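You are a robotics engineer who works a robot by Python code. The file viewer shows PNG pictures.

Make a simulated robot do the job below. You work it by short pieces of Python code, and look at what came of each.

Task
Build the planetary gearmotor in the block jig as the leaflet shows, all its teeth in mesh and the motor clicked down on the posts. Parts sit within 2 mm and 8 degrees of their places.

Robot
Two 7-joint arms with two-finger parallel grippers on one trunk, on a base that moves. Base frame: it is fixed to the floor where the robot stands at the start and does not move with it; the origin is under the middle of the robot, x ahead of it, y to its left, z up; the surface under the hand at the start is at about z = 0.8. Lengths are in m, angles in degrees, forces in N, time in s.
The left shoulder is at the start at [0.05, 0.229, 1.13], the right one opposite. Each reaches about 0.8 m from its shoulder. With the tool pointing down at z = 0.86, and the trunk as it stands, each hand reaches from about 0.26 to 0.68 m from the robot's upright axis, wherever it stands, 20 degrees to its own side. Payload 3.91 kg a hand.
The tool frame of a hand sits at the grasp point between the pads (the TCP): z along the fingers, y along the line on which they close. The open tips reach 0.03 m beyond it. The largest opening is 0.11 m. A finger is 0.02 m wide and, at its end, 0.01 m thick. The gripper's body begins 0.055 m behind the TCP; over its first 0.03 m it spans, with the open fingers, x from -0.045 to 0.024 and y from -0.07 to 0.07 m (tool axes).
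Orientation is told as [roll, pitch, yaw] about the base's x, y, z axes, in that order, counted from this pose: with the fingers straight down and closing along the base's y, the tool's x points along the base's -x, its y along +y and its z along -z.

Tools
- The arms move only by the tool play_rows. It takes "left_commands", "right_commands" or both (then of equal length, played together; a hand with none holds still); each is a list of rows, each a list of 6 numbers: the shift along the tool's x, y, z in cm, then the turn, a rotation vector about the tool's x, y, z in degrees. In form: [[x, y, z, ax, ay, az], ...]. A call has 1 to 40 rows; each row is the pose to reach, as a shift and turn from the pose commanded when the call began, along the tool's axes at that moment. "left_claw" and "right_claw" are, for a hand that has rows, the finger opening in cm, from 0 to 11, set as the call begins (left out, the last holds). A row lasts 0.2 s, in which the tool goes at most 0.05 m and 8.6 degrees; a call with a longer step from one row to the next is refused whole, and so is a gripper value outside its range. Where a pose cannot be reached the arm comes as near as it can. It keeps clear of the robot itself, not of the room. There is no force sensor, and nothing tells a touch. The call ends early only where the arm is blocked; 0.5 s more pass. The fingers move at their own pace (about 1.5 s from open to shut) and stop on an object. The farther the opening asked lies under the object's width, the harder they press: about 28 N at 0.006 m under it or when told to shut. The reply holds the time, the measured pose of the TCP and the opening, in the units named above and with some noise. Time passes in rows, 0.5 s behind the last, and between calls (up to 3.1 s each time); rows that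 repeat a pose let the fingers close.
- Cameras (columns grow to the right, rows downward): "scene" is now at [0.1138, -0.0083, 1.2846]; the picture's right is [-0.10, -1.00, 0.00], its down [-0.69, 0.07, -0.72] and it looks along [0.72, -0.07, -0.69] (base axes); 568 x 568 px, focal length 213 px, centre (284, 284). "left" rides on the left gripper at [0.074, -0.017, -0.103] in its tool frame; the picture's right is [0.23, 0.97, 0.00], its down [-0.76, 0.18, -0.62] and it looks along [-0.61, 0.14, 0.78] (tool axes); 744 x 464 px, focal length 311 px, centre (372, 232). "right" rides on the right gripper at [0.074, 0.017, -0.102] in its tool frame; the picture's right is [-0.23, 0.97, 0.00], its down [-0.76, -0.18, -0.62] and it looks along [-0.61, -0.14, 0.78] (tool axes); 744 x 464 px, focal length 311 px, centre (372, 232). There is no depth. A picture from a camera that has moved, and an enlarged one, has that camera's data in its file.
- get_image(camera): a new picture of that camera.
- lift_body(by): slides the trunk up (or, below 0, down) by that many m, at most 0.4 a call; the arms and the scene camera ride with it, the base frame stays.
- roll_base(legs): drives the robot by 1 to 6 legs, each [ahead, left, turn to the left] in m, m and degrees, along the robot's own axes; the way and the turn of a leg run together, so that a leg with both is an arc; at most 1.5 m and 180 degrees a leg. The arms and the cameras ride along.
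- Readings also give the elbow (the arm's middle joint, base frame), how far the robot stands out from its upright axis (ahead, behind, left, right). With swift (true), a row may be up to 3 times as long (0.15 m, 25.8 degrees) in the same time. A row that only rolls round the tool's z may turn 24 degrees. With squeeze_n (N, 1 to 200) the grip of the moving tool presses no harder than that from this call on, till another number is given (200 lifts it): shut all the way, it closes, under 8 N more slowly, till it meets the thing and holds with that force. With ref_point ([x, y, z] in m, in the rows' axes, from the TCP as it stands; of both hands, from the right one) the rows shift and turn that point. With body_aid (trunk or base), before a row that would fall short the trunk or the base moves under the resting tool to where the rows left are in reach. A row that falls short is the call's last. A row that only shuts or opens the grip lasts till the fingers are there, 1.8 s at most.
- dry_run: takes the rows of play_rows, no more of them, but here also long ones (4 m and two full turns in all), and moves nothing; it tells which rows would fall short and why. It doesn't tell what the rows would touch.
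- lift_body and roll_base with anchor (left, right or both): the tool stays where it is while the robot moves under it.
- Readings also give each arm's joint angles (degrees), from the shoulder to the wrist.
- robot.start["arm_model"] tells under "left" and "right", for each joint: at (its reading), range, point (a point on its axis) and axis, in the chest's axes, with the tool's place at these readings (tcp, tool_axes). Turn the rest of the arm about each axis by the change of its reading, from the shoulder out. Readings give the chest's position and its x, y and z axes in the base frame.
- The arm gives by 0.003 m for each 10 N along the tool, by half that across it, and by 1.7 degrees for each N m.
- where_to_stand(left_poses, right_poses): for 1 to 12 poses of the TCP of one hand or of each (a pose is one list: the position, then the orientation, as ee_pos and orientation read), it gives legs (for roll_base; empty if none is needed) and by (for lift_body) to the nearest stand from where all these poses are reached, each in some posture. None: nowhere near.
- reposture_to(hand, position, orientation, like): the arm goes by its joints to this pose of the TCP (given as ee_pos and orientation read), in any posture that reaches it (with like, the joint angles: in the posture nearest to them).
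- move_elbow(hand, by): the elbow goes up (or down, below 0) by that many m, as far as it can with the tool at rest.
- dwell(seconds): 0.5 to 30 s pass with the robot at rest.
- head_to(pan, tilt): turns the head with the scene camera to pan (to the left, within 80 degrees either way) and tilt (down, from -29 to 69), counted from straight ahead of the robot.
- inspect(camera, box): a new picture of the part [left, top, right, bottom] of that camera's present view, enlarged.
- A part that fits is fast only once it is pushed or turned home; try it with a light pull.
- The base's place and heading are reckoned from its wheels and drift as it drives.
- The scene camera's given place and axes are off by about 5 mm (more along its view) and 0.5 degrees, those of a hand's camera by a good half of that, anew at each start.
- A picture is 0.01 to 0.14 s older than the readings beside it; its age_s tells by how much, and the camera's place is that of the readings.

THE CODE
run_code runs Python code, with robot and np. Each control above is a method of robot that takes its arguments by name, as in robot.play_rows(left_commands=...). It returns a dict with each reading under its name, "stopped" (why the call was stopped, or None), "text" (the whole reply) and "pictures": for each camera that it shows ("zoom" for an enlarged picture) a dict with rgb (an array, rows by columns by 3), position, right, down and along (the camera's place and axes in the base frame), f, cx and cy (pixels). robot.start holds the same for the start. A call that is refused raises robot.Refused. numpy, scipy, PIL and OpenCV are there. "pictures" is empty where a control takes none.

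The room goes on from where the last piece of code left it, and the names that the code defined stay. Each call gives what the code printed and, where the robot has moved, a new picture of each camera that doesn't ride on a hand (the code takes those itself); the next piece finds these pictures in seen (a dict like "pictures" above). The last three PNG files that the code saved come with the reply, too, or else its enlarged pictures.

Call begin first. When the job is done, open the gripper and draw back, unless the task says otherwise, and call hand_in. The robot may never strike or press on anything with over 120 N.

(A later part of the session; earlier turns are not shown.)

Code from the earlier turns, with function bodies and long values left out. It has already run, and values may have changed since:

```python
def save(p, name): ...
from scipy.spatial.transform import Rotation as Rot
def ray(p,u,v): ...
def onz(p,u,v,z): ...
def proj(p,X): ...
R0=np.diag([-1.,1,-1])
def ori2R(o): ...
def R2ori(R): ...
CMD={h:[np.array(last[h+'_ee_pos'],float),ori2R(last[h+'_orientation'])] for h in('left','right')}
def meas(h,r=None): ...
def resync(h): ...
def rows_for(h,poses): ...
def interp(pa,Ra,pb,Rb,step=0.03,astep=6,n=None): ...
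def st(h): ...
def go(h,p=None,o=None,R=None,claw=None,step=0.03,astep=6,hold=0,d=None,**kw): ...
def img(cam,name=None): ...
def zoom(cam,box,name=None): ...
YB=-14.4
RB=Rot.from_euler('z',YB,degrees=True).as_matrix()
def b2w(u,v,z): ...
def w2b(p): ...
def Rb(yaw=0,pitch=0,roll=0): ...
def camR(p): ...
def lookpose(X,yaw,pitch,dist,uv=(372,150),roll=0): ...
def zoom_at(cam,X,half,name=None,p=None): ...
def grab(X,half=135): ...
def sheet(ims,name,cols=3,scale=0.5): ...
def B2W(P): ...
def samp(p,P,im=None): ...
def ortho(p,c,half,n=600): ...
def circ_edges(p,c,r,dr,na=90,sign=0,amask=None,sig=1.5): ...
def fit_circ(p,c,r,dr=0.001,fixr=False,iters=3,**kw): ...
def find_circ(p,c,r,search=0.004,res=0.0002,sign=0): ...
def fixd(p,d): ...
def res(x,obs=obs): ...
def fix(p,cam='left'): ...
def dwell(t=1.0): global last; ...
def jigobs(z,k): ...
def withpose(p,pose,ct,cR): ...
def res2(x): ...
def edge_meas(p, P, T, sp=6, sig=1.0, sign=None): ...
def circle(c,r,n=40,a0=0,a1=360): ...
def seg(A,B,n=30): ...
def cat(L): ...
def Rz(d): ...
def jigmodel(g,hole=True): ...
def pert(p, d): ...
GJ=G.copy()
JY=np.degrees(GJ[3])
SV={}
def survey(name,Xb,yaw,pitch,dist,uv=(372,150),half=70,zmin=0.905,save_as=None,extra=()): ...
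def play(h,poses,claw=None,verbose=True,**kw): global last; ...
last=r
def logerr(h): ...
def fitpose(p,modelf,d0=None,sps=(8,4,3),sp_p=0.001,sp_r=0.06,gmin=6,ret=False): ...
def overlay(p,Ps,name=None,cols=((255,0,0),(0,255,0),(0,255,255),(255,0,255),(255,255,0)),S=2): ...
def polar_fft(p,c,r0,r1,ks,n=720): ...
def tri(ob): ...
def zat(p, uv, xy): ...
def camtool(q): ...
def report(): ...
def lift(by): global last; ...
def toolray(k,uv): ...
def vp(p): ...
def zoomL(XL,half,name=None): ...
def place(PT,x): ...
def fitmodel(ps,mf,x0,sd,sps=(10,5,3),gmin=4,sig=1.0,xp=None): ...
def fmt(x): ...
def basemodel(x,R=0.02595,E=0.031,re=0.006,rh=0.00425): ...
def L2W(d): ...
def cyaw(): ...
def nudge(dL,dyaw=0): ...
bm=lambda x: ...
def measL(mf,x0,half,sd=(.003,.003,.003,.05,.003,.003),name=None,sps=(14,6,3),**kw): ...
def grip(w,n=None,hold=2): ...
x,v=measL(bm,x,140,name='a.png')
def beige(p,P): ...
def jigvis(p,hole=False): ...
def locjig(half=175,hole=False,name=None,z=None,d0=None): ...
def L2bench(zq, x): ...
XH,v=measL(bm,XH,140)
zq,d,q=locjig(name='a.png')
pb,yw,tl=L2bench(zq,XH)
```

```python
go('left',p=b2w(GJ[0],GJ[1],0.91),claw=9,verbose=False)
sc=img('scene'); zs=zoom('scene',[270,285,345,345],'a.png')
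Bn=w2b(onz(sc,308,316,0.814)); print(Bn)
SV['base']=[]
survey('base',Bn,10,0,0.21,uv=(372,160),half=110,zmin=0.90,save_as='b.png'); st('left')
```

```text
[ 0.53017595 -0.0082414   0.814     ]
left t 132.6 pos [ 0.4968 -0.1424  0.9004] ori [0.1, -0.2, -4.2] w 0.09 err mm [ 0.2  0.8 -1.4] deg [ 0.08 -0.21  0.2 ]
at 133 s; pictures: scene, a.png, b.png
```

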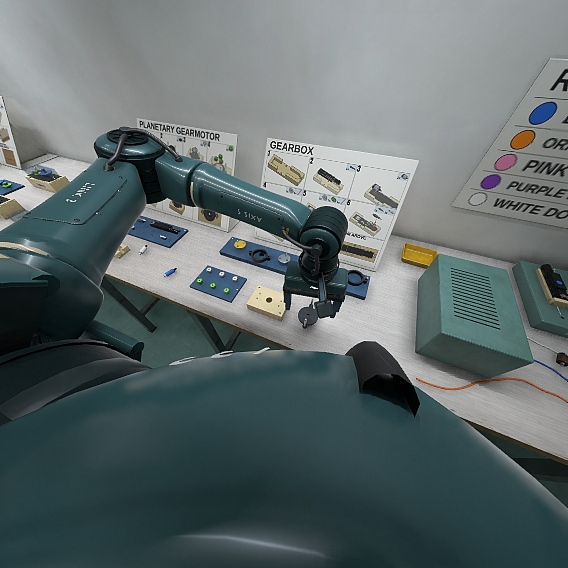

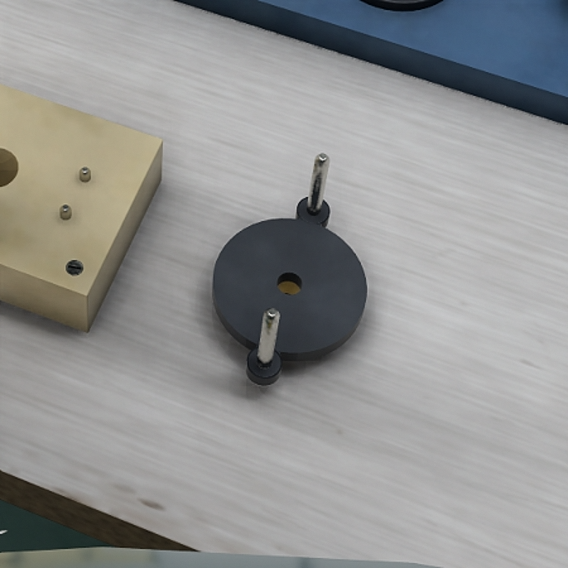

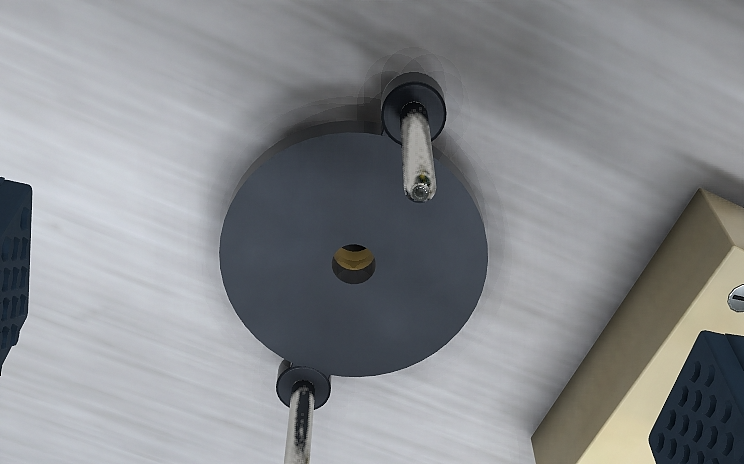

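```python
z=SV['base'][0][1]; c=w2b(onz(z,353,264,0.814)); e1=w2b(onz(z,414,116,0.814)); e2=w2b(onz(z,303,386,0.814))
yw=np.arctan2(e2[1]-e1[1],e2[0]-e1[0])
xb,q=fitmodel(z,bm,np.r_[c,yw,0,0],[.003,.003,.001,.05,.02,.02]); print(fmt(xb),q)
go('left',p=b2w(xb[0],xb[1],0.89),R=Rb(np.degrees(xb[3])),claw=6.4,verbose=False)
go('left',p=b2w(xb[0],xb[1],0.852),verbose=False)
v=vp(zoomL([0,0,-0.038],130)); c=find_circ(v,[0,0,-0.038],0.02595,0.003)
x,v=measL(bm,np.r_[c,0,0,0],130)
for i in range(4):
    if abs(x[1])<0.0004 and abs(x[0])<0.0008: break
    nudge([x[0]*0.8,x[1]*0.8,0]); x,v=measL(bm,np.r_[0,0,x[2],0,0,0],130)
lift(x[2]+0.0252); x,v=measL(bm,np.r_[x[:2],-0.0252,0,0,0],140)
grip(5.7); grip(0,15,hold=4)
SDT=(.003,.003,.003,.05,.05,.05)
x,v=measL(bm,x,140,sd=SDT)
lift(0.003); x,v=measL(bm,x,140,sd=SDT)
for i in range(2):
    dwell(2); x,v=measL(bm,x,140,sd=SDT); print(last['left_gripper_width'])
go('left',d=b2w(0,-0.01,0),step=0.005); x,v=measL(bm,x,140,sd=SDT,name='a.png')
```

```text
[537.52  -9.23 814.7    2.88  -0.04   0.08] (131, 142)
L [ -0.41   0.49 -36.4    0.1    0.08   0.11] (131, 142)
L [ -0.53   0.6  -36.42   0.12   0.1    0.14] (133, 142)
L [ -0.17  -0.29 -36.44   0.09   0.09   0.13] (132, 142)
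L [  0.07  -0.44 -26.21   0.12   0.1    0.15] (126, 142)
width 0.057 t 138.1
width 0.051 t 139.4
L [ -0.81  -0.02 -25.95   0.11   0.28   0.2 ] (120, 142)
L [ -0.84  -0.02 -25.92   0.12   0.3    0.29] (121, 142)
L [ -0.83  -0.01 -25.95   0.12   0.29   0.24] (121, 142)
0.051
L [ -0.82  -0.01 -25.95   0.12   0.29   0.22] (120, 142)
0.051
left t 144.9 pos [ 0.5157 -0.152   0.8424] ori [0.0, 0.0, -11.5] w 0.051 err mm [ 0.4 -0.7 -1.4] deg [-0.    0.    0.02]
L [ -0.84  -0.02 -25.92   0.12   0.3    0.29] (120, 142)
at 145 s; pictures: scene, a.png
```

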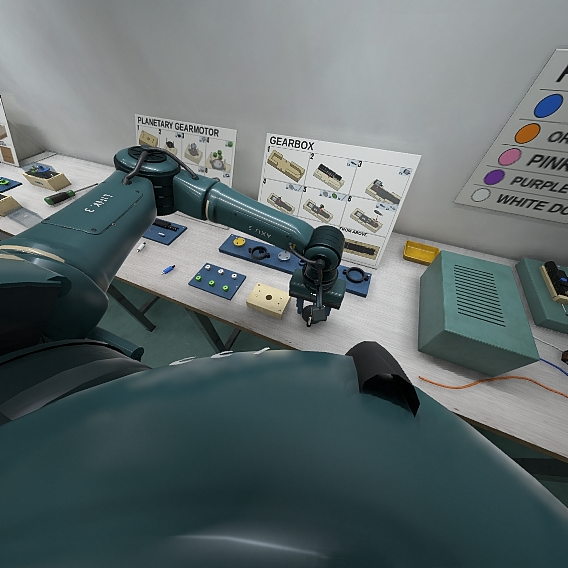

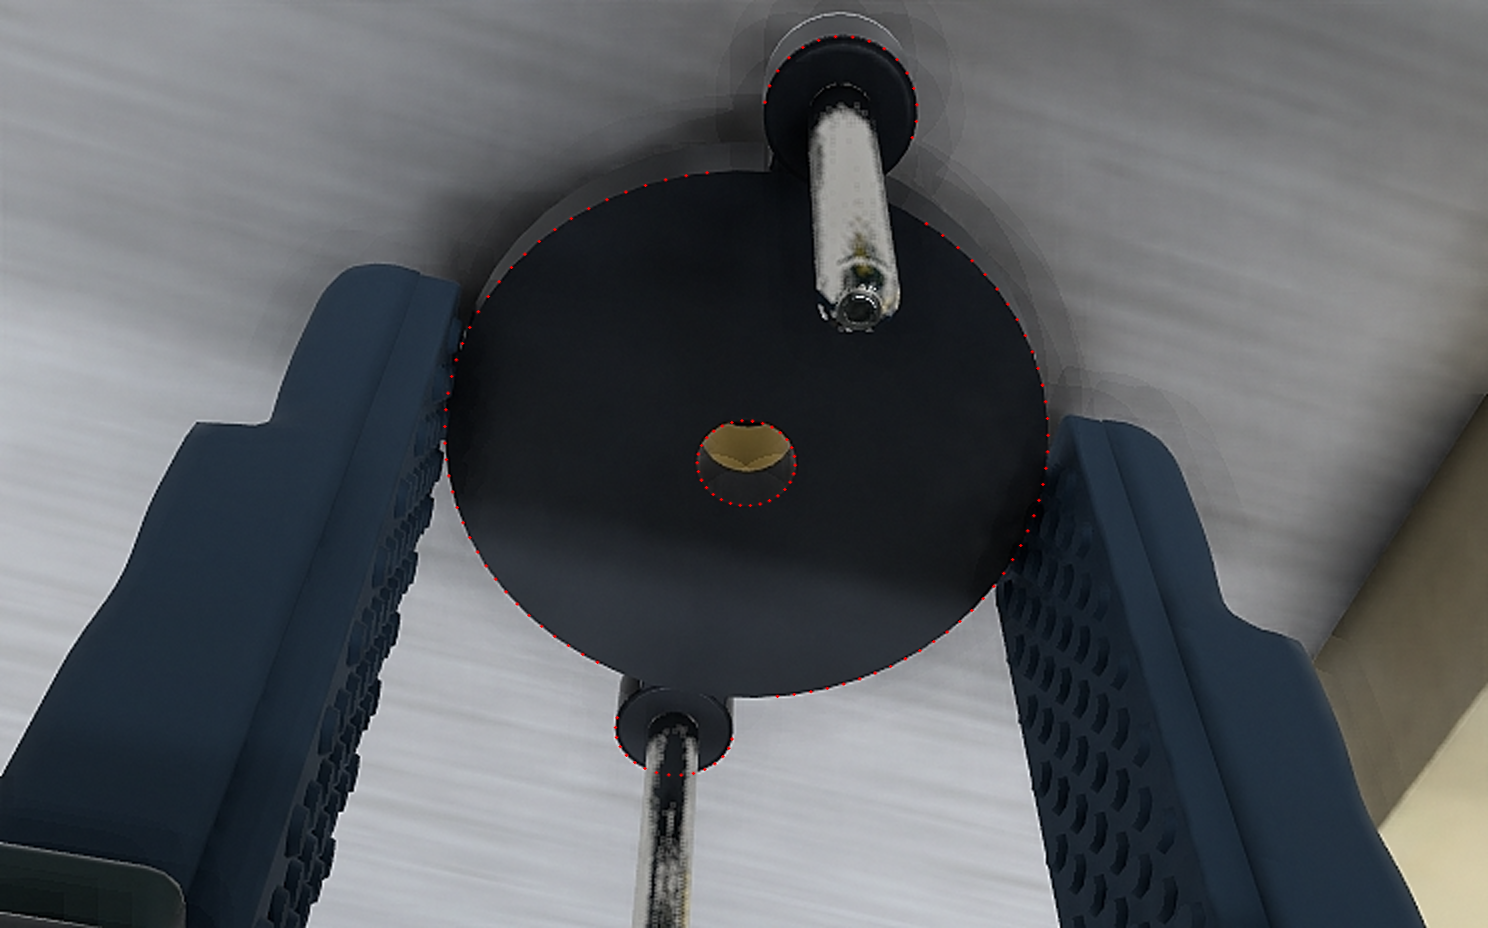

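```python
go('left',d=b2w(0,-0.03,0)); x,v=measL(bm,x,140,sd=SDT)
go('left',d=b2w(0,-0.03,0),R=Rb(cyaw()+24)); x,v=measL(bm,x,140,sd=SDT)
if last['left_gripper_width']>0.04:
    go('left',d=b2w(0,0.03,0),R=Rb(cyaw()+24)); x,v=measL(bm,x,140,sd=SDT,name='a.png')
print(last['text'])
```

```text
left t 145.8 pos [ 0.5089 -0.1804  0.843 ] ori [0.0, 0.0, -11.5] w 0.051 err mm [ 1.1 -0.  -0.8] deg [-0.    0.    0.02]
L [ -0.81  -0.01 -25.98   0.11   0.27   0.21] (133, 142)
left t 147.2 pos [ 0.5013 -0.2099  0.8432] ori [0.1, 0.0, 12.7] w 0.051 err mm [ 0.9 -0.5 -0.6] deg [0.1  0.02 0.22]
L [ -0.82  -0.01 -25.96   0.13   0.31   0.21] (124, 142)
left t 148.6 pos [ 0.5089 -0.1803  0.8439] ori [0.0, -0.1, 36.4] w 0.051 err mm [1.1 0.1 0.1] deg [ 0.06 -0.08 -0.08]
L [ -0.87  -0.02 -25.87   0.14   0.28   0.29] (125, 142)
time: 148.6
left_ee_pos: [0.5089, -0.1803, 0.8439]
left_orientation: [0.0, -0.1, 36.4]
left_gripper_width: 0.051
left_joint angles: [83.3, 21.5, -102.0, 106.5, -100.3, 78.1, -42.2]
left_elbow: [0.545, 0.1107, 1.0967]
right_ee_pos: [0.3153, -0.5368, 1.0979]
right_orientation: [0.0, 0.1, -14.6]
right_gripper_width: 0.1101
right_joint angles: [98.5, 87.2, -64.7, 127.4, -67.5, 116.0, -134.4]
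right_elbow: [0.0802, -0.6583, 1.152]
left joints allow a turn about the tool's z of: [130.0, -220.0]
trunk travel left (down, up): [-0.358, 0.145]
robot x, y, heading: [0.135, -0.1187, -14.8]
stands out: [0.438, 0.295, 0.383, 0.601]
chest position: [0.1343, -0.118, 1.1364]
chest axes: [[0.9679, -0.2512, 0.0], [0.2512, 0.9679, 0.0], [0.0, 0.0, 1.0]]
head pan, tilt: [22.1, 52.1]
at 149 s; pictures: scene, a.png
```

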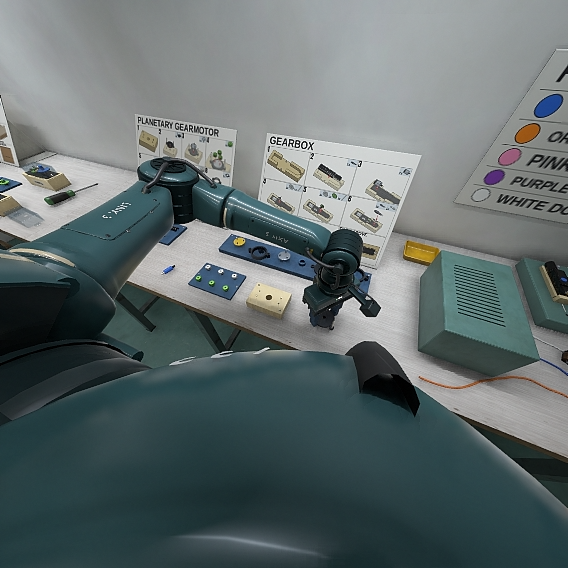

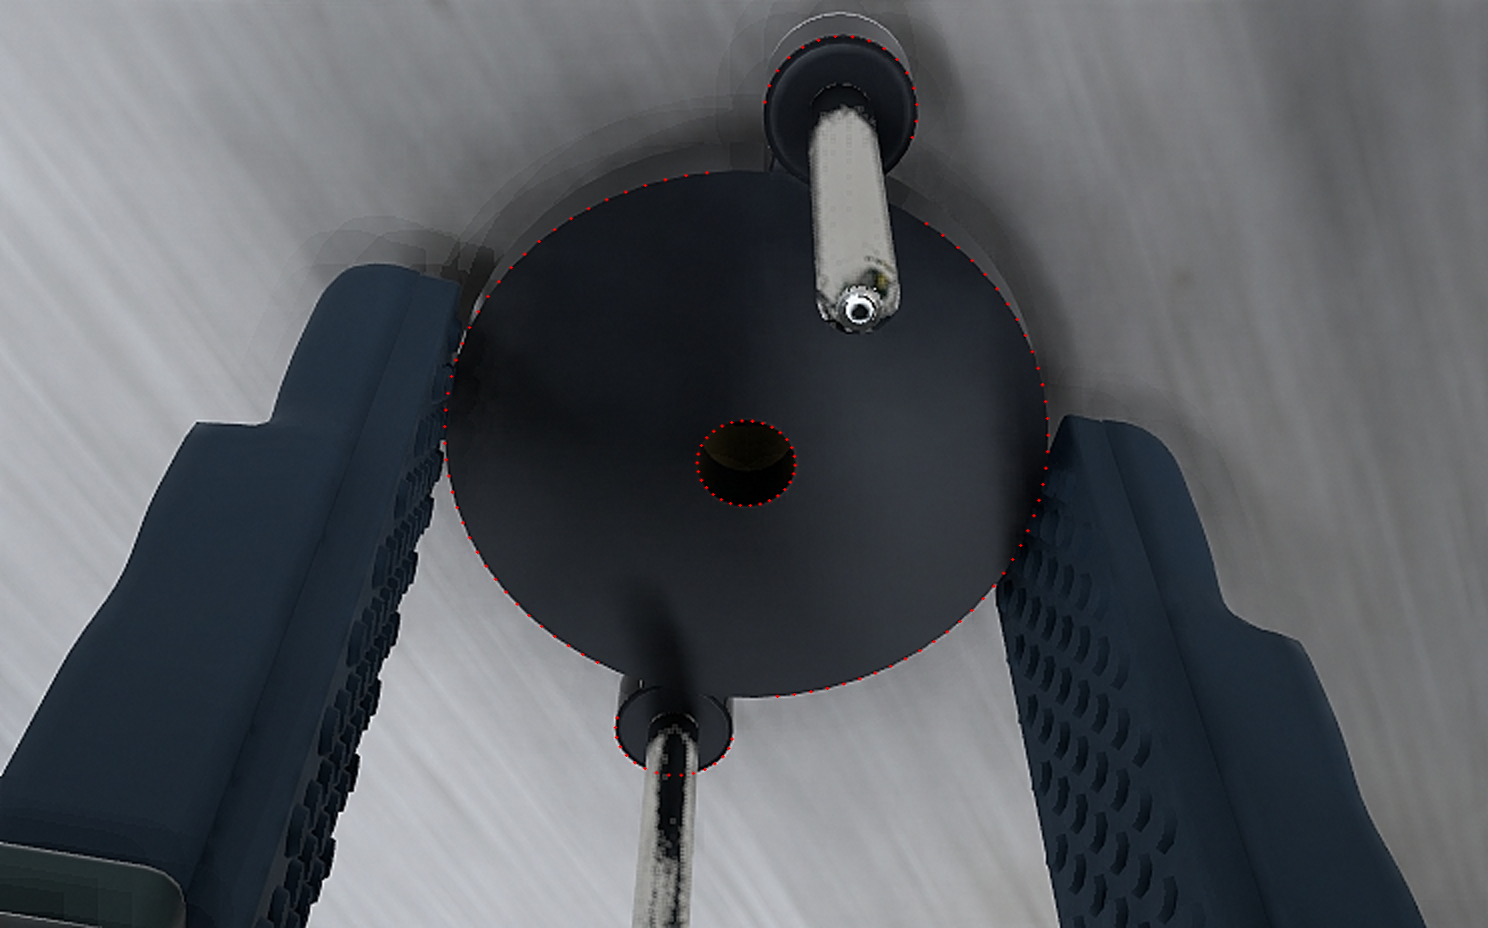

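```python
def held(wmin):
    w=last['left_gripper_width']
    if w<wmin: raise RuntimeError('lost the part, width %.4f'%w)
go('left',R=Rb(90+JY),p=b2w(GJ[0],-0.03,CMD['left'][0][2]),verbose=False); held(0.045)
x,v=measL(bm,x,140,sd=SDT)
go('left',p=b2w(GJ[0],-0.03,0.878),step=0.01,verbose=False); held(0.045)
go('left',p=b2w(GJ[0],0.035,0.878),step=0.008,verbose=False); held(0.045)
x,v=measL(bm,x,140,sd=SDT)
go('left',p=b2w(GJ[0],GJ[1],0.878),step=0.008,verbose=False); held(0.045)
go('left',p=b2w(GJ[0],GJ[1],0.870),step=0.008,hold=1); held(0.045)
XH,v=measL(bm,x,140,sd=SDT)
zq,d,q=locjig(name='a.png'); pb,yw,tl=L2bench(zq,XH); print(q,(d[:3]*1000).round(2),((pb-GJ[:3])*1000).round(2),yw-90-JY,tl)
```

```text
L [ -0.84  -0.01 -25.91   0.13   0.27   0.27] (120, 142)
L [ -0.81  -0.   -26.     0.12   0.26   0.15] (118, 142)
left t 156.8 pos [ 0.5426 -0.0358  0.8686] ori [0.0, 0.1, 75.0] w 0.051 err mm [-0.8 -0.4 -1.4] deg [-0.1   0.03  0.01]
L [ -0.83  -0.01 -25.96   0.12   0.26   0.19] (128, 142)
(93, 122) [-0.3   0.85 -0.41] [ 0.06  0.71 16.31] 0.03125283780618249 [0.27713817 0.1729318 ]
at 157 s; pictures: scene, a.png
```

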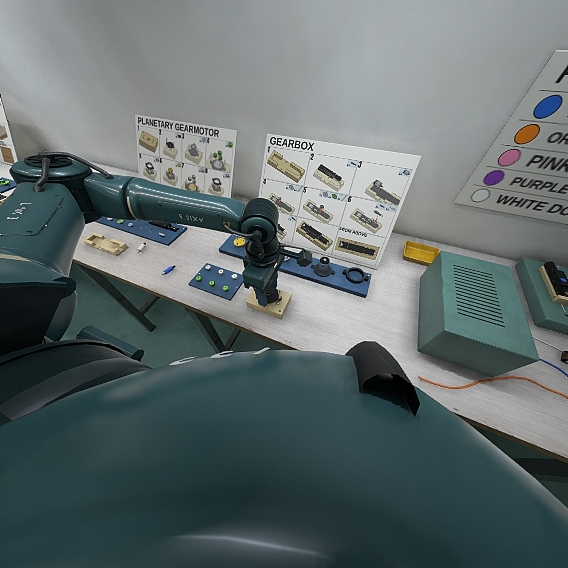

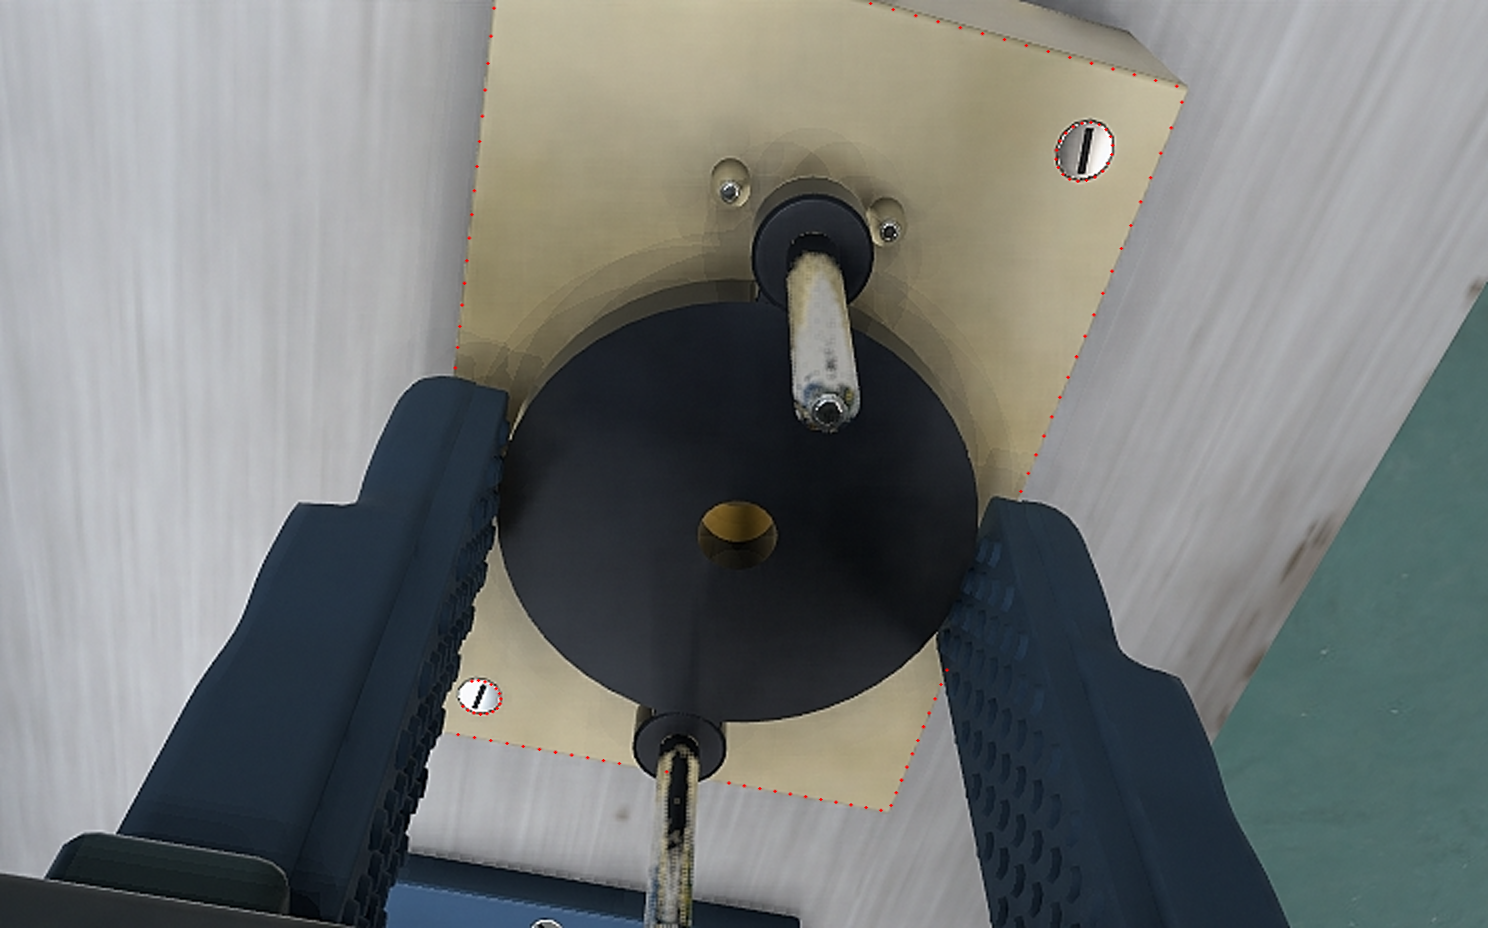

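```python
def where(XH,name=None,half=175,verbose=True):
    zq,d,q=locjig(half,name=name); pb,yw,tl=L2bench(zq,XH)
    if verbose: print('part-jig mm',((pb-GJ[:3])*1000).round(2),'yaw',round(yw,2),'tilt',tl.round(2),q)
    return pb,yw,zq
rng=np.random.default_rng(0)
def align(XH,txy,tyaw=None,tol=0.0003,tolyaw=0.4,n=10,wf=None):
    wf=wf or where
    for i in range(n):
        pb,yw,zq=wf(XH); e=np.r_[np.array(txy[:2])-pb[:2],0]; ey=0 if tyaw is None else (tyaw-yw+180)%360-180
        if np.linalg.norm(e)<tol and abs(ey)<tolyaw: break
        if i==n-1: print('not within tol'); break
        g=1.0 if np.linalg.norm(e)>0.0012 else 0.65
        dz=0 if i<2 else rng.uniform(-0.0003,0.0004)
        go('left',d=B2W(e*g)+[0,0,dz],R=Rb(cyaw()+(ey if abs(ey)>tolyaw*0.6 else 0)),verbose=False)
    return pb,yw,zq
pb,yw,zq=align(XH,GJ[:2],90+JY)
for by in (-0.003,-0.003):
    lift(by); XH,v=measL(bm,XH,140,sd=SDT); pb,yw,zq=where(XH,'a.png')
```

```text
part-jig mm [ 0.06  0.71 16.31] yaw 89.42 tilt [0.28 0.17] (93, 122)
part-jig mm [ 0.08  0.64 16.07] yaw 89.42 tilt [0.27 0.17] (92, 121)
part-jig mm [ 0.29 -0.41 16.54] yaw 89.42 tilt [0.16 0.17] (95, 125)
part-jig mm [ 0.03  0.52 16.92] yaw 89.42 tilt [0.16 0.1 ] (95, 122)
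part-jig mm [-0.06  0.53 16.81] yaw 89.41 tilt [0.17 0.1 ] (97, 122)
part-jig mm [ 0.25 -0.5  15.7 ] yaw 89.35 tilt [0.2  0.13] (92, 123)
part-jig mm [-0.93  0.06 15.53] yaw 89.44 tilt [0.16 0.1 ] (96, 124)
part-jig mm [ 0.27 -0.38 15.32] yaw 89.42 tilt [0.22 0.16] (90, 122)
part-jig mm [-0.09  0.51 16.11] yaw 89.44 tilt [0.25 0.13] (95, 123)
part-jig mm [ 0.15 -0.42 16.23] yaw 89.47 tilt [0.18 0.14] (93, 124)
not within tol
L [ -0.83  -0.01 -25.93   0.12   0.29   0.29] (127, 142)
part-jig mm [-0.59 -0.72 13.94] yaw 89.34 tilt [0.21 0.29] (97, 124)
L [ -0.71  -0.02 -25.81   0.09   0.27   3.34] (128, 142)
part-jig mm [-0.04 -0.29 13.54] yaw 89.33 tilt [0.12 3.36] (98, 125)
at 162 s; pictures: scene, a.png
```

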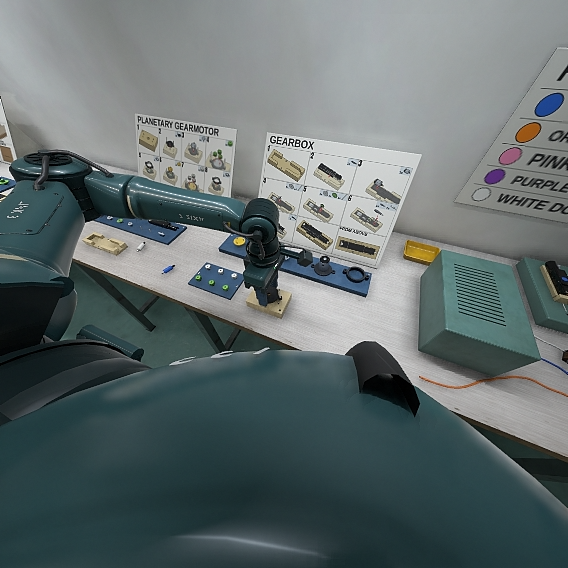

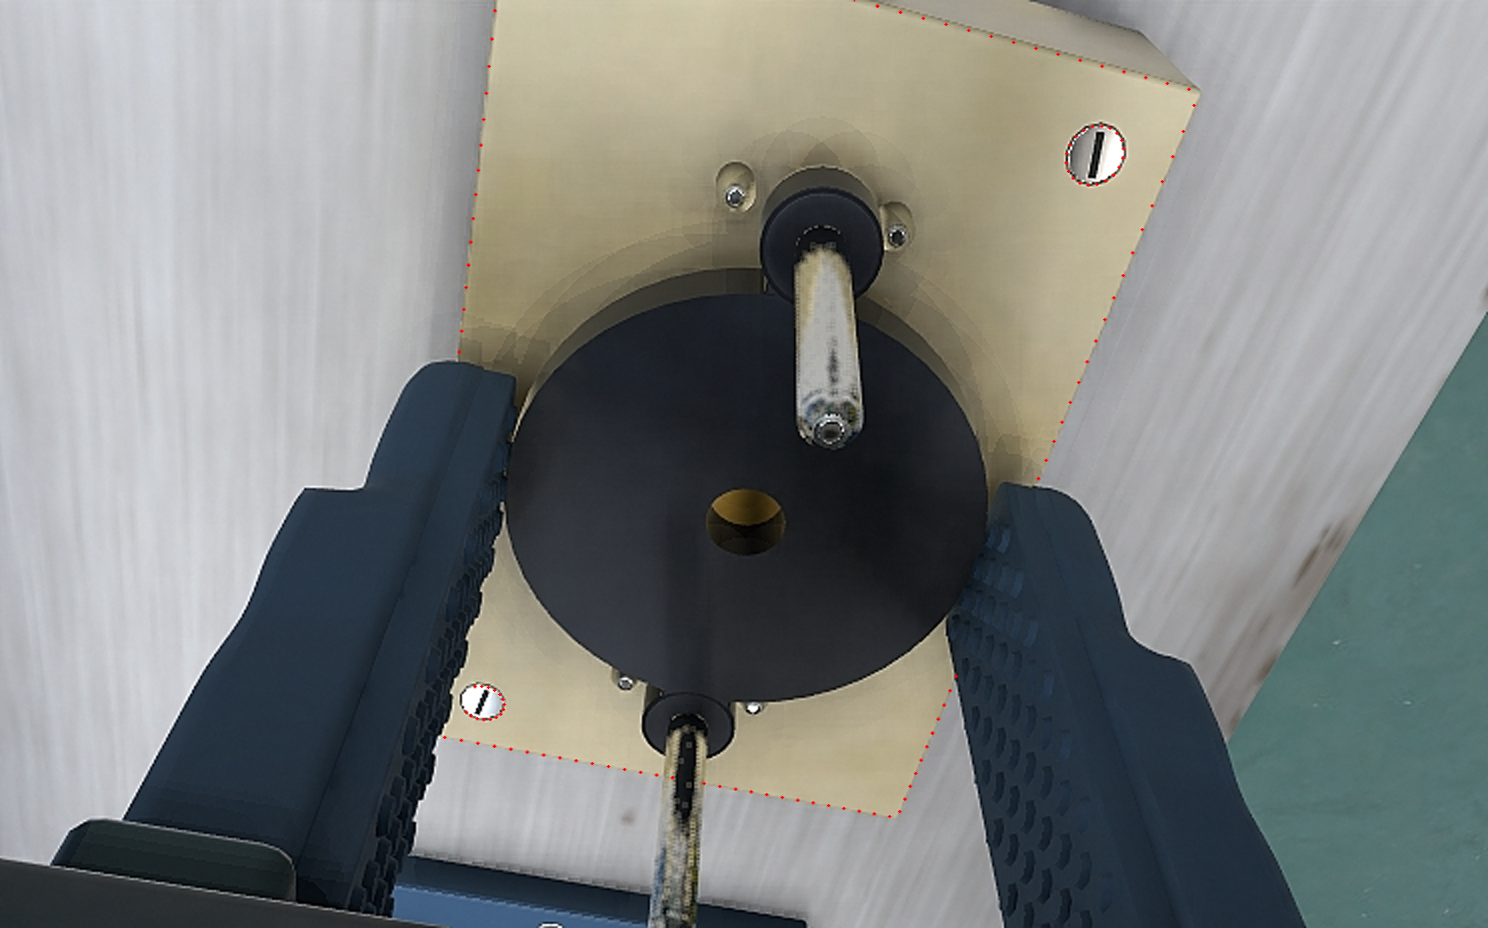

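```python
lift(0.005); XH,v=measL(bm,XH,140,sd=SDT); pb,yw,zq=where(XH)
def partR(x): return Rot.from_rotvec([x[4],x[5],0]).as_matrix()@Rot.from_rotvec([0,0,x[3]]).as_matrix()
def below(x,h): 
    y=np.array(x,float).copy(); y[:3]=y[:3]+partR(x)@np.array([0,0,-h]); return y
def level(XH,zq):
    pb,yw,tl=L2bench(zq,XH); rv=B2W([np.radians(tl[1]),-np.radians(tl[0]),0]); dR=Rot.from_rotvec(rv).as_matrix()
    piv=CMD['left'][0]+L2W(XH[:3])
    go('left',p=piv+dR@(CMD['left'][0]-piv),R=dR@CMD['left'][1],verbose=False)
def turnz(d): return Rz(d)@CMD['left'][1]
def align(XH,txy,tyaw=None,tol=0.00025,tolyaw=0.4,n=14,wf=None,zr=(0,0.0015)):
    wf=wf or where; est=[]; z0=CMD['left'][0][2]
    for i in range(n):
        pb,yw,zq=wf(XH); e=np.r_[np.array(txy[:2])-pb[:2],0]; ey=0 if tyaw is None else (tyaw-yw+180)%360-180
        if np.linalg.norm(e)<tol and abs(ey)<tolyaw: return pb,yw,zq
        if i==n-1: print('not within tol'); break
        if abs(ey)>2: est=[]
        est.append(CMD['left'][0]+B2W(e)); tg=np.mean(est[-5:],0); tg[2]=z0+(rng.uniform(*zr) if i>0 else 0)
        go('left',p=tg,R=turnz(ey if abs(ey)>tolyaw*0.6 else 0),verbose=False)
    return pb,yw,zq
level(XH,zq)
pb,yw,zq=align(below(XH,0.014),GJ[:2],90+JY)
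```

```text
L [ -0.68  -0.02 -25.79   0.09   0.28   3.95] (129, 142)
part-jig mm [-0.13 -0.27 15.32] yaw 89.44 tilt [0.32 3.97] (95, 123)
part-jig mm [ 0.61 -1.16  2.09] yaw 89.32 tilt [-0.41  0.01] (100, 126)
part-jig mm [-0.36  0.96  1.11] yaw 89.33 tilt [-0.34  0.06] (94, 122)
part-jig mm [-0.3   0.85  3.05] yaw 89.35 tilt [-0.37  0.15] (96, 123)
part-jig mm [-0.01  0.11  2.99] yaw 89.32 tilt [-0.46  0.03] (94, 123)
at 165 s; pictures: scene, 364_zoom.png, 367_zoom.png, 370_zoom.png
```

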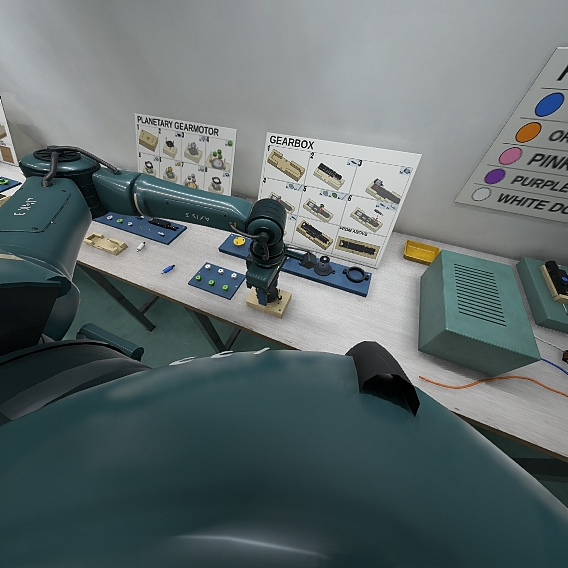

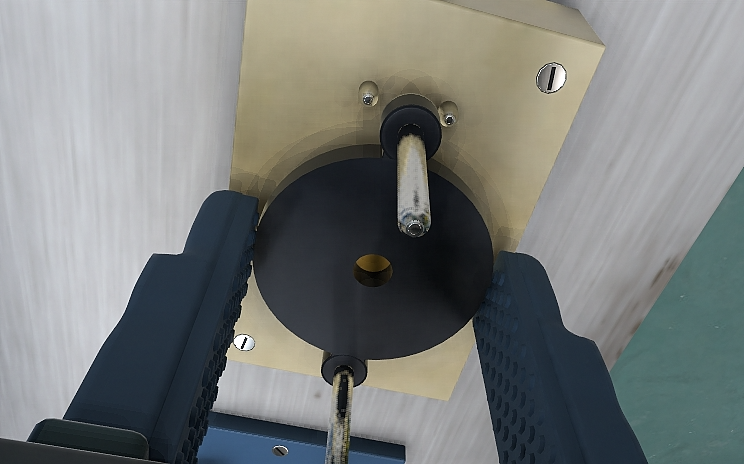

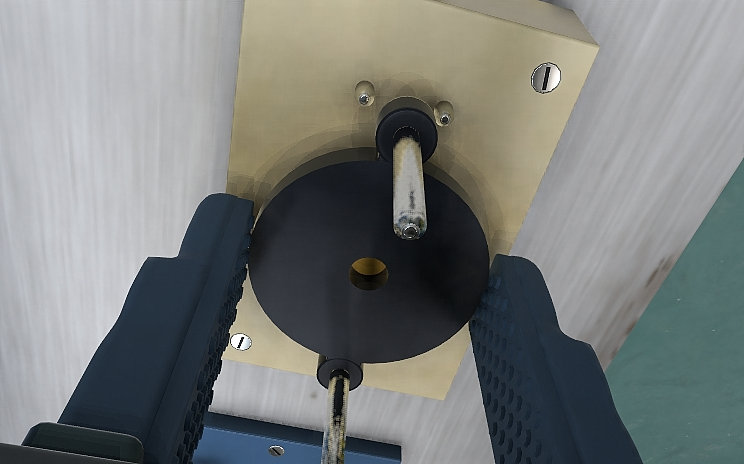

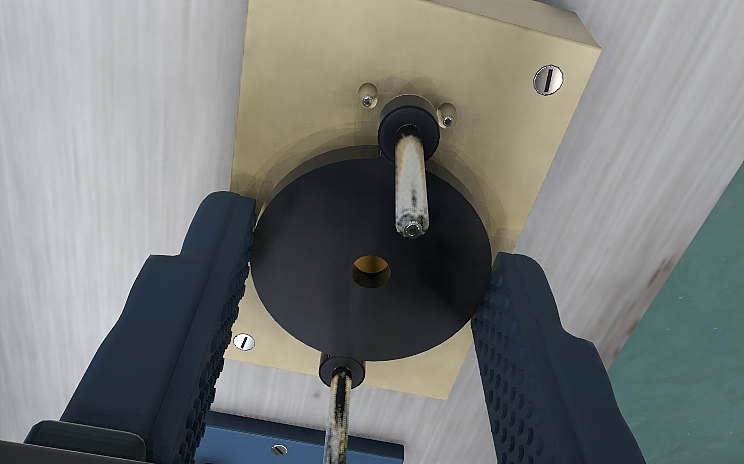

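```python
def descend(XH,off,zend,step=0.002,mf=None,half=140,maxlag=0.0011,wf=None,sd=SDT):
    wf=wf or where
    pb,yw,zq=wf(below(XH,off)); lag=0
    for i in range(25):
        if pb[2]<=zend+0.0003: break
        by=-max(0.001,min(step,pb[2]-zend)); z0=pb[2]
        lift(by)
        if mf is not None: XH,v=measL(mf,XH,half,sd=sd)
        pb,yw,zq=wf(below(XH,off)); lag=max(0,lag+(pb[2]-z0-by))
        if lag>maxlag: print('held up, lag mm',round(lag*1000,2)); break
    return XH,pb,yw,zq
XH,pb,yw,zq=descend(XH,0.014,GJ[2]-0.008,mf=bm); save(zq,'a.png')
```

```text
part-jig mm [-0.   0.1  3. ] yaw 89.31 tilt [-0.46  0.03] (97, 124)
L [ -0.67  -0.01 -25.82   0.08   0.25   3.93] (130, 142)
part-jig mm [-0.02  0.07  0.67] yaw 89.29 tilt [-0.41  0.02] (90, 124)
L [ -0.66  -0.01 -25.82   0.09   0.25   3.92] (128, 142)
part-jig mm [-0.29  0.2  -1.66] yaw 89.37 tilt [-0.3   0.05] (93, 121)
L [ -0.66  -0.01 -25.82   0.09   0.25   3.92] (129, 142)
part-jig mm [-0.07  0.03 -3.53] yaw 89.36 tilt [-0.34  0.05] (95, 123)
L [ -0.66  -0.01 -25.82   0.09   0.25   3.92] (127, 142)
part-jig mm [-0.26  0.16 -5.88] yaw 89.36 tilt [-0.46  0.07] (94, 121)
L [ -0.67  -0.01 -25.8    0.09   0.25   3.95] (128, 142)
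part-jig mm [-0.34  0.07 -7.65] yaw 89.4 tilt [-0.41  0.16] (90, 118)
L [ -0.67  -0.02 -25.79   0.11   0.27   3.88] (127, 142)
part-jig mm [-0.27  0.19 -7.92] yaw 89.41 tilt [-0.38  0.09] (90, 118)
at 169 s; pictures: scene, a.png
```

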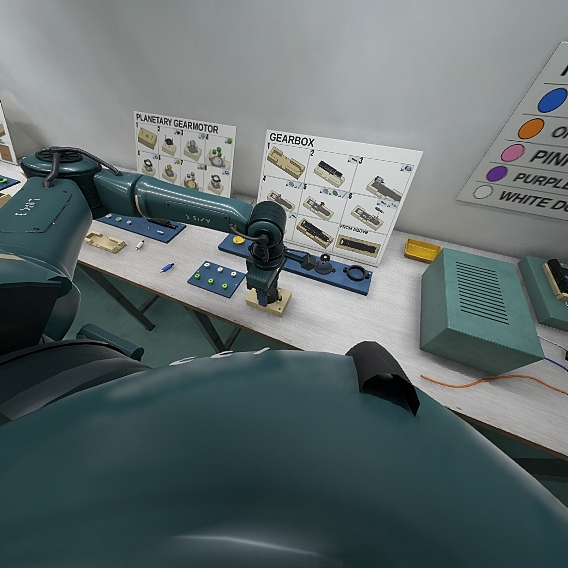

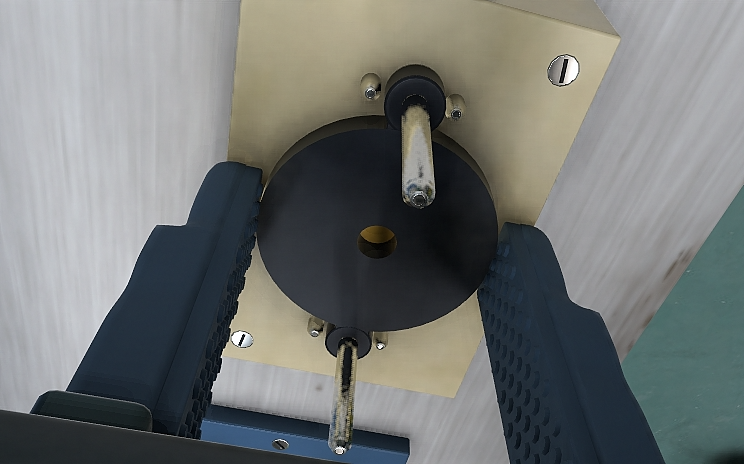

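```python
lift(-0.0015); XH,v=measL(bm,XH,140,sd=SDT); where(XH); lift(0.0015)
grip(6.2)
lift(0.02)
go('left',p=b2w(GJ[0],GJ[1]+0.005,0.895),R=Rb(90),claw=9,verbose=False)
zq,d,q=locjig(150); xB,q=fitmodel(zq,bm,np.r_[GJ[:2],GJ[2]+0.006,np.radians(90+JY),0,0],SDT); print(fmt(xB-np.r_[GJ[:3],0,0,0]),q)
overlay(zq,[bm(xB)[0]],'a.png'); JV=[zq]
go('left',p=b2w(GJ[0]-0.01,GJ[1],0.895),R=Rb(0),verbose=False)
zq,d,q=locjig(150); xB2,q=fitmodel(zq,bm,xB,SDT); print(fmt(xB2-np.r_[GJ[:3],0,0,0]),q)
overlay(zq,[bm(xB2)[0]],'b.png'); JV.append(zq)
```

```text
L [ -0.66  -0.03 -25.69   0.08   0.47   3.93] (127, 142)
part-jig mm [-0.27  0.12  5.97] yaw 89.32 tilt [-0.1   0.04] (94, 121)
width 0.0621 t 171.1
[ 0.22 -0.81  6.36 89.56  2.28  1.44] (80, 142)
[ 0.13 -0.13  5.87 89.31 -0.1   0.03] (123, 142)
at 177 s; pictures: scene, a.png, b.png
```

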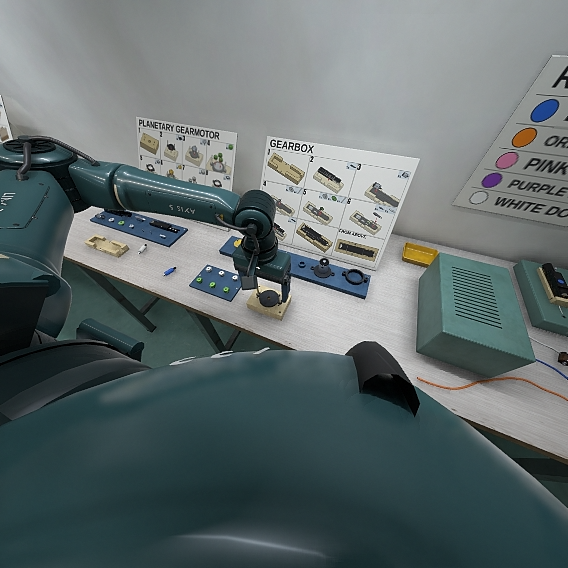

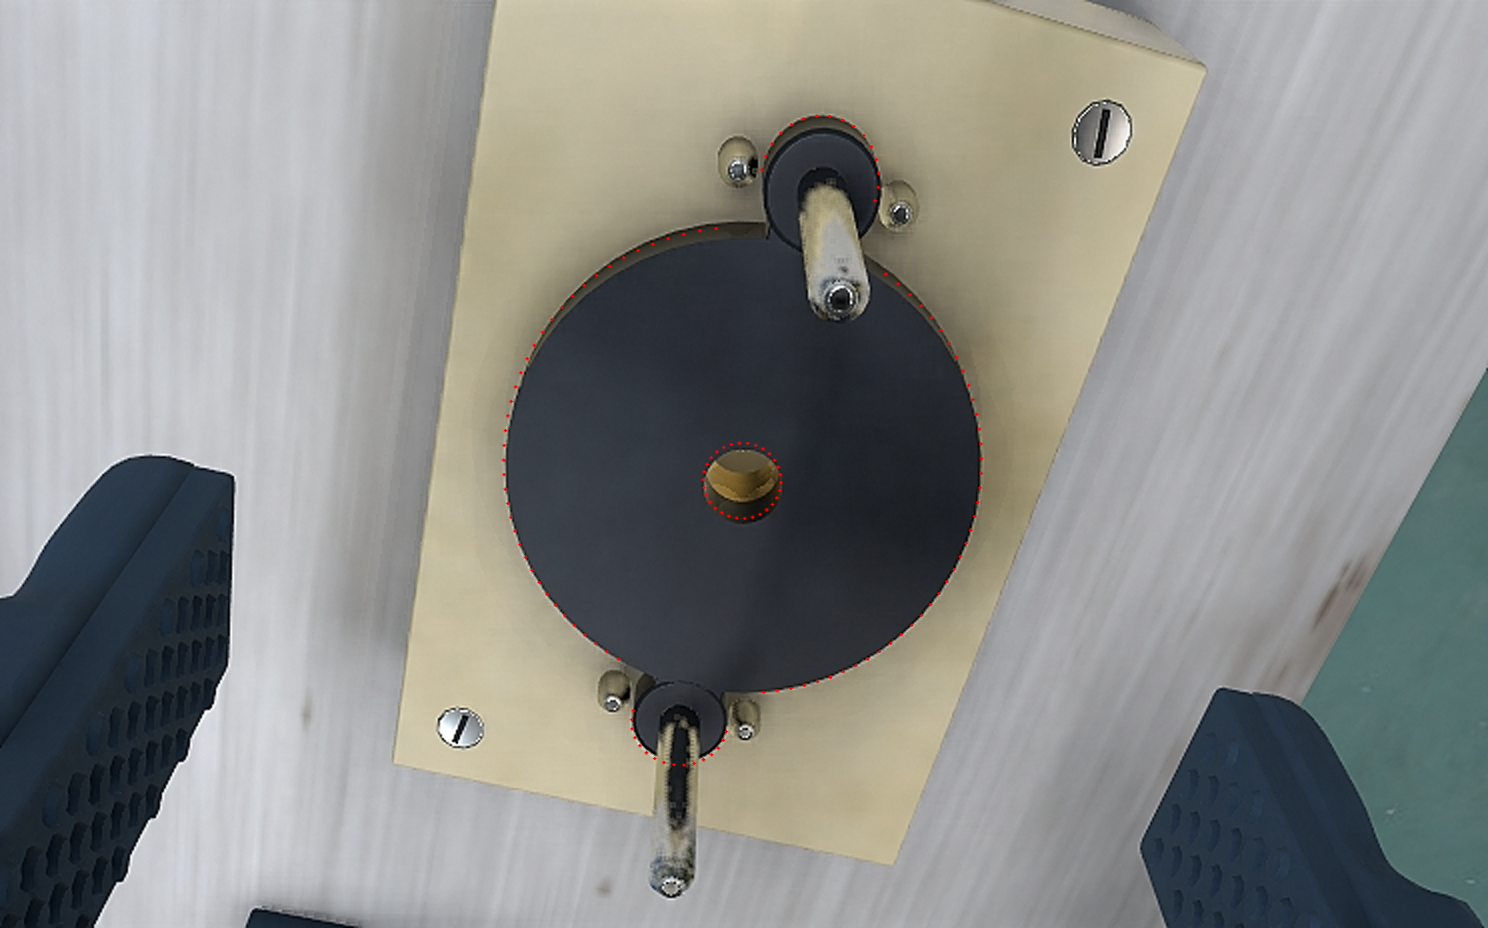

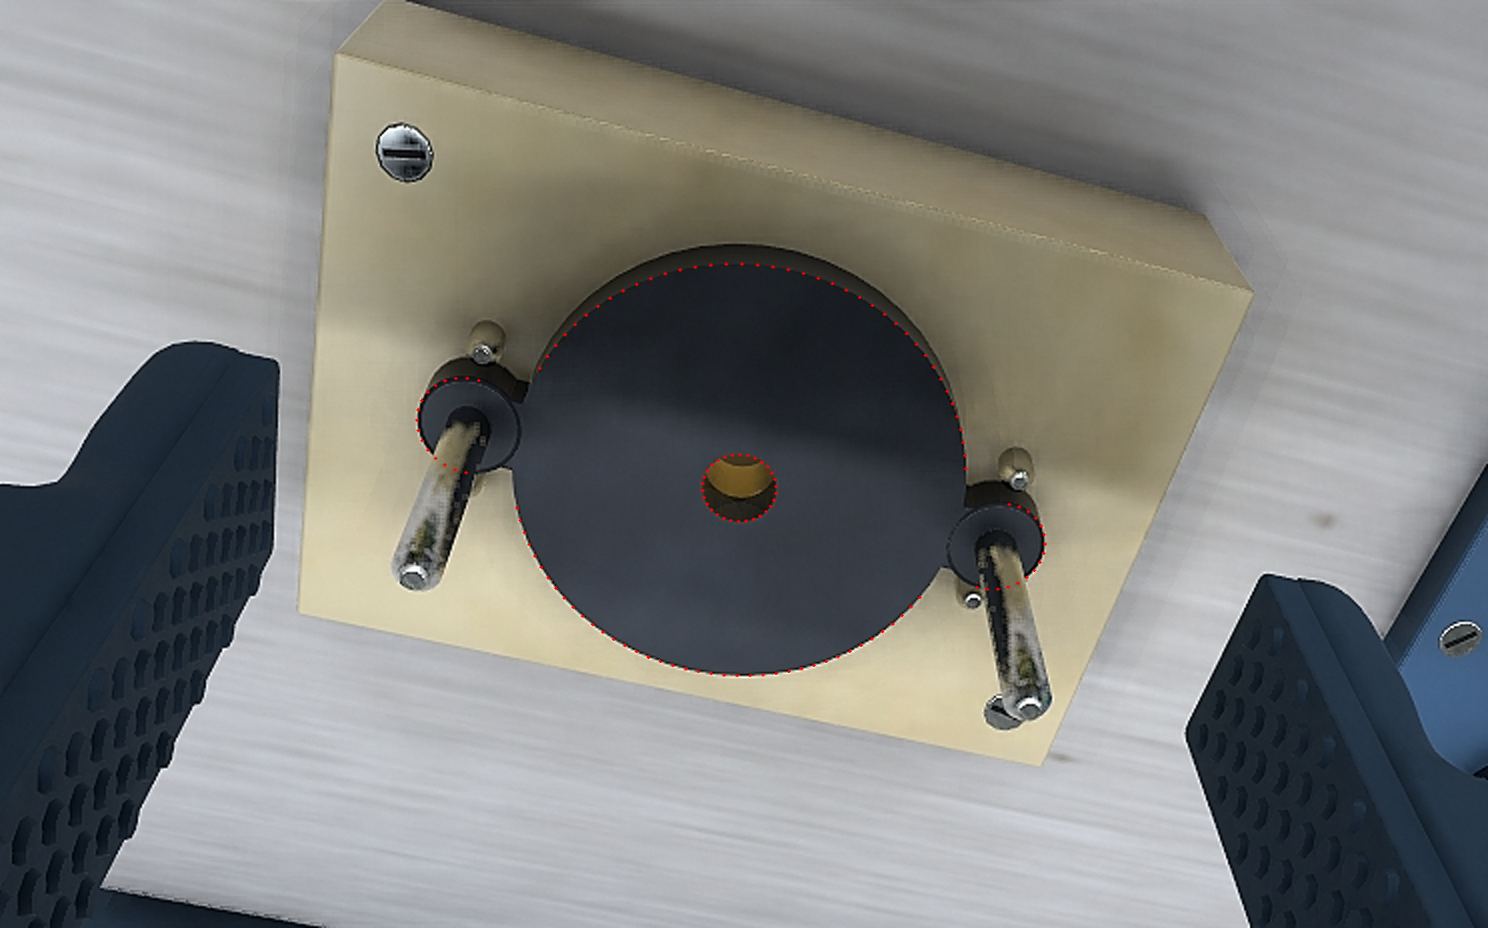

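```python
xB,q=fitmodel(JV,bm,xB2,SDT,sps=(3,2)); print(fmt(xB-np.r_[GJ[:3],0,0,0]),q)
for a,b in (((420.5,149.5),(206.5,288.5)),((335.5,443),(515,354.5))):
    t=tri([(JV[0],a),(JV[1],b)]); print((t[0]-GJ[:3])*1000,t[1])
go('left',d=[0,0,0.02],verbose=False)
SV['car']=[]; CC=np.array([0.692,0.121,0.828])
for yaw,pitch,dist,uv in [(0,-15,0.23,(372,215)),(0,8,0.19,(372,140)),(60,0,0.21,(372,200))]:
    survey('car',CC,yaw,pitch,dist,uv=uv,half=62,zmin=0.905); st('left')
sheet([v[1] for v in SV['car']],'a.png',cols=2,scale=1)
```

```text
[-0.03 -0.12  6.19 89.32 -0.29  0.25] (255, 284)
[ -0.45879309 -31.12169265  38.96118614] [array([ 0.1, -0.1]), array([0.1, 0.1])]
[ 0.39234956 30.89420297 38.72164048] [array([-0.1,  0.2]), array([-0.1, -0.2])]
left t 179.5 pos [ 0.6227 -0.0481  0.9036] ori [-0.2, -15.1, -14.3] w 0.0903 err mm [ 0.1  1.6 -1.4] deg [-0.21 -0.05  0.05]
left t 180.9 pos [ 0.7116 -0.0602  0.9024] ori [0.0, 7.9, -14.5] w 0.0903 err mm [-2.6 -1.6 -2.6] deg [-0.02 -0.1  -0.1 ]
left t 183.5 pos [ 0.6813 -0.0873  0.9044] ori [-0.1, -0.1, 45.5] w 0.0903 err mm [-0.2  0.8 -0.6] deg [ 0.   -0.14 -0.1 ]
at 184 s; pictures: scene, a.png
```

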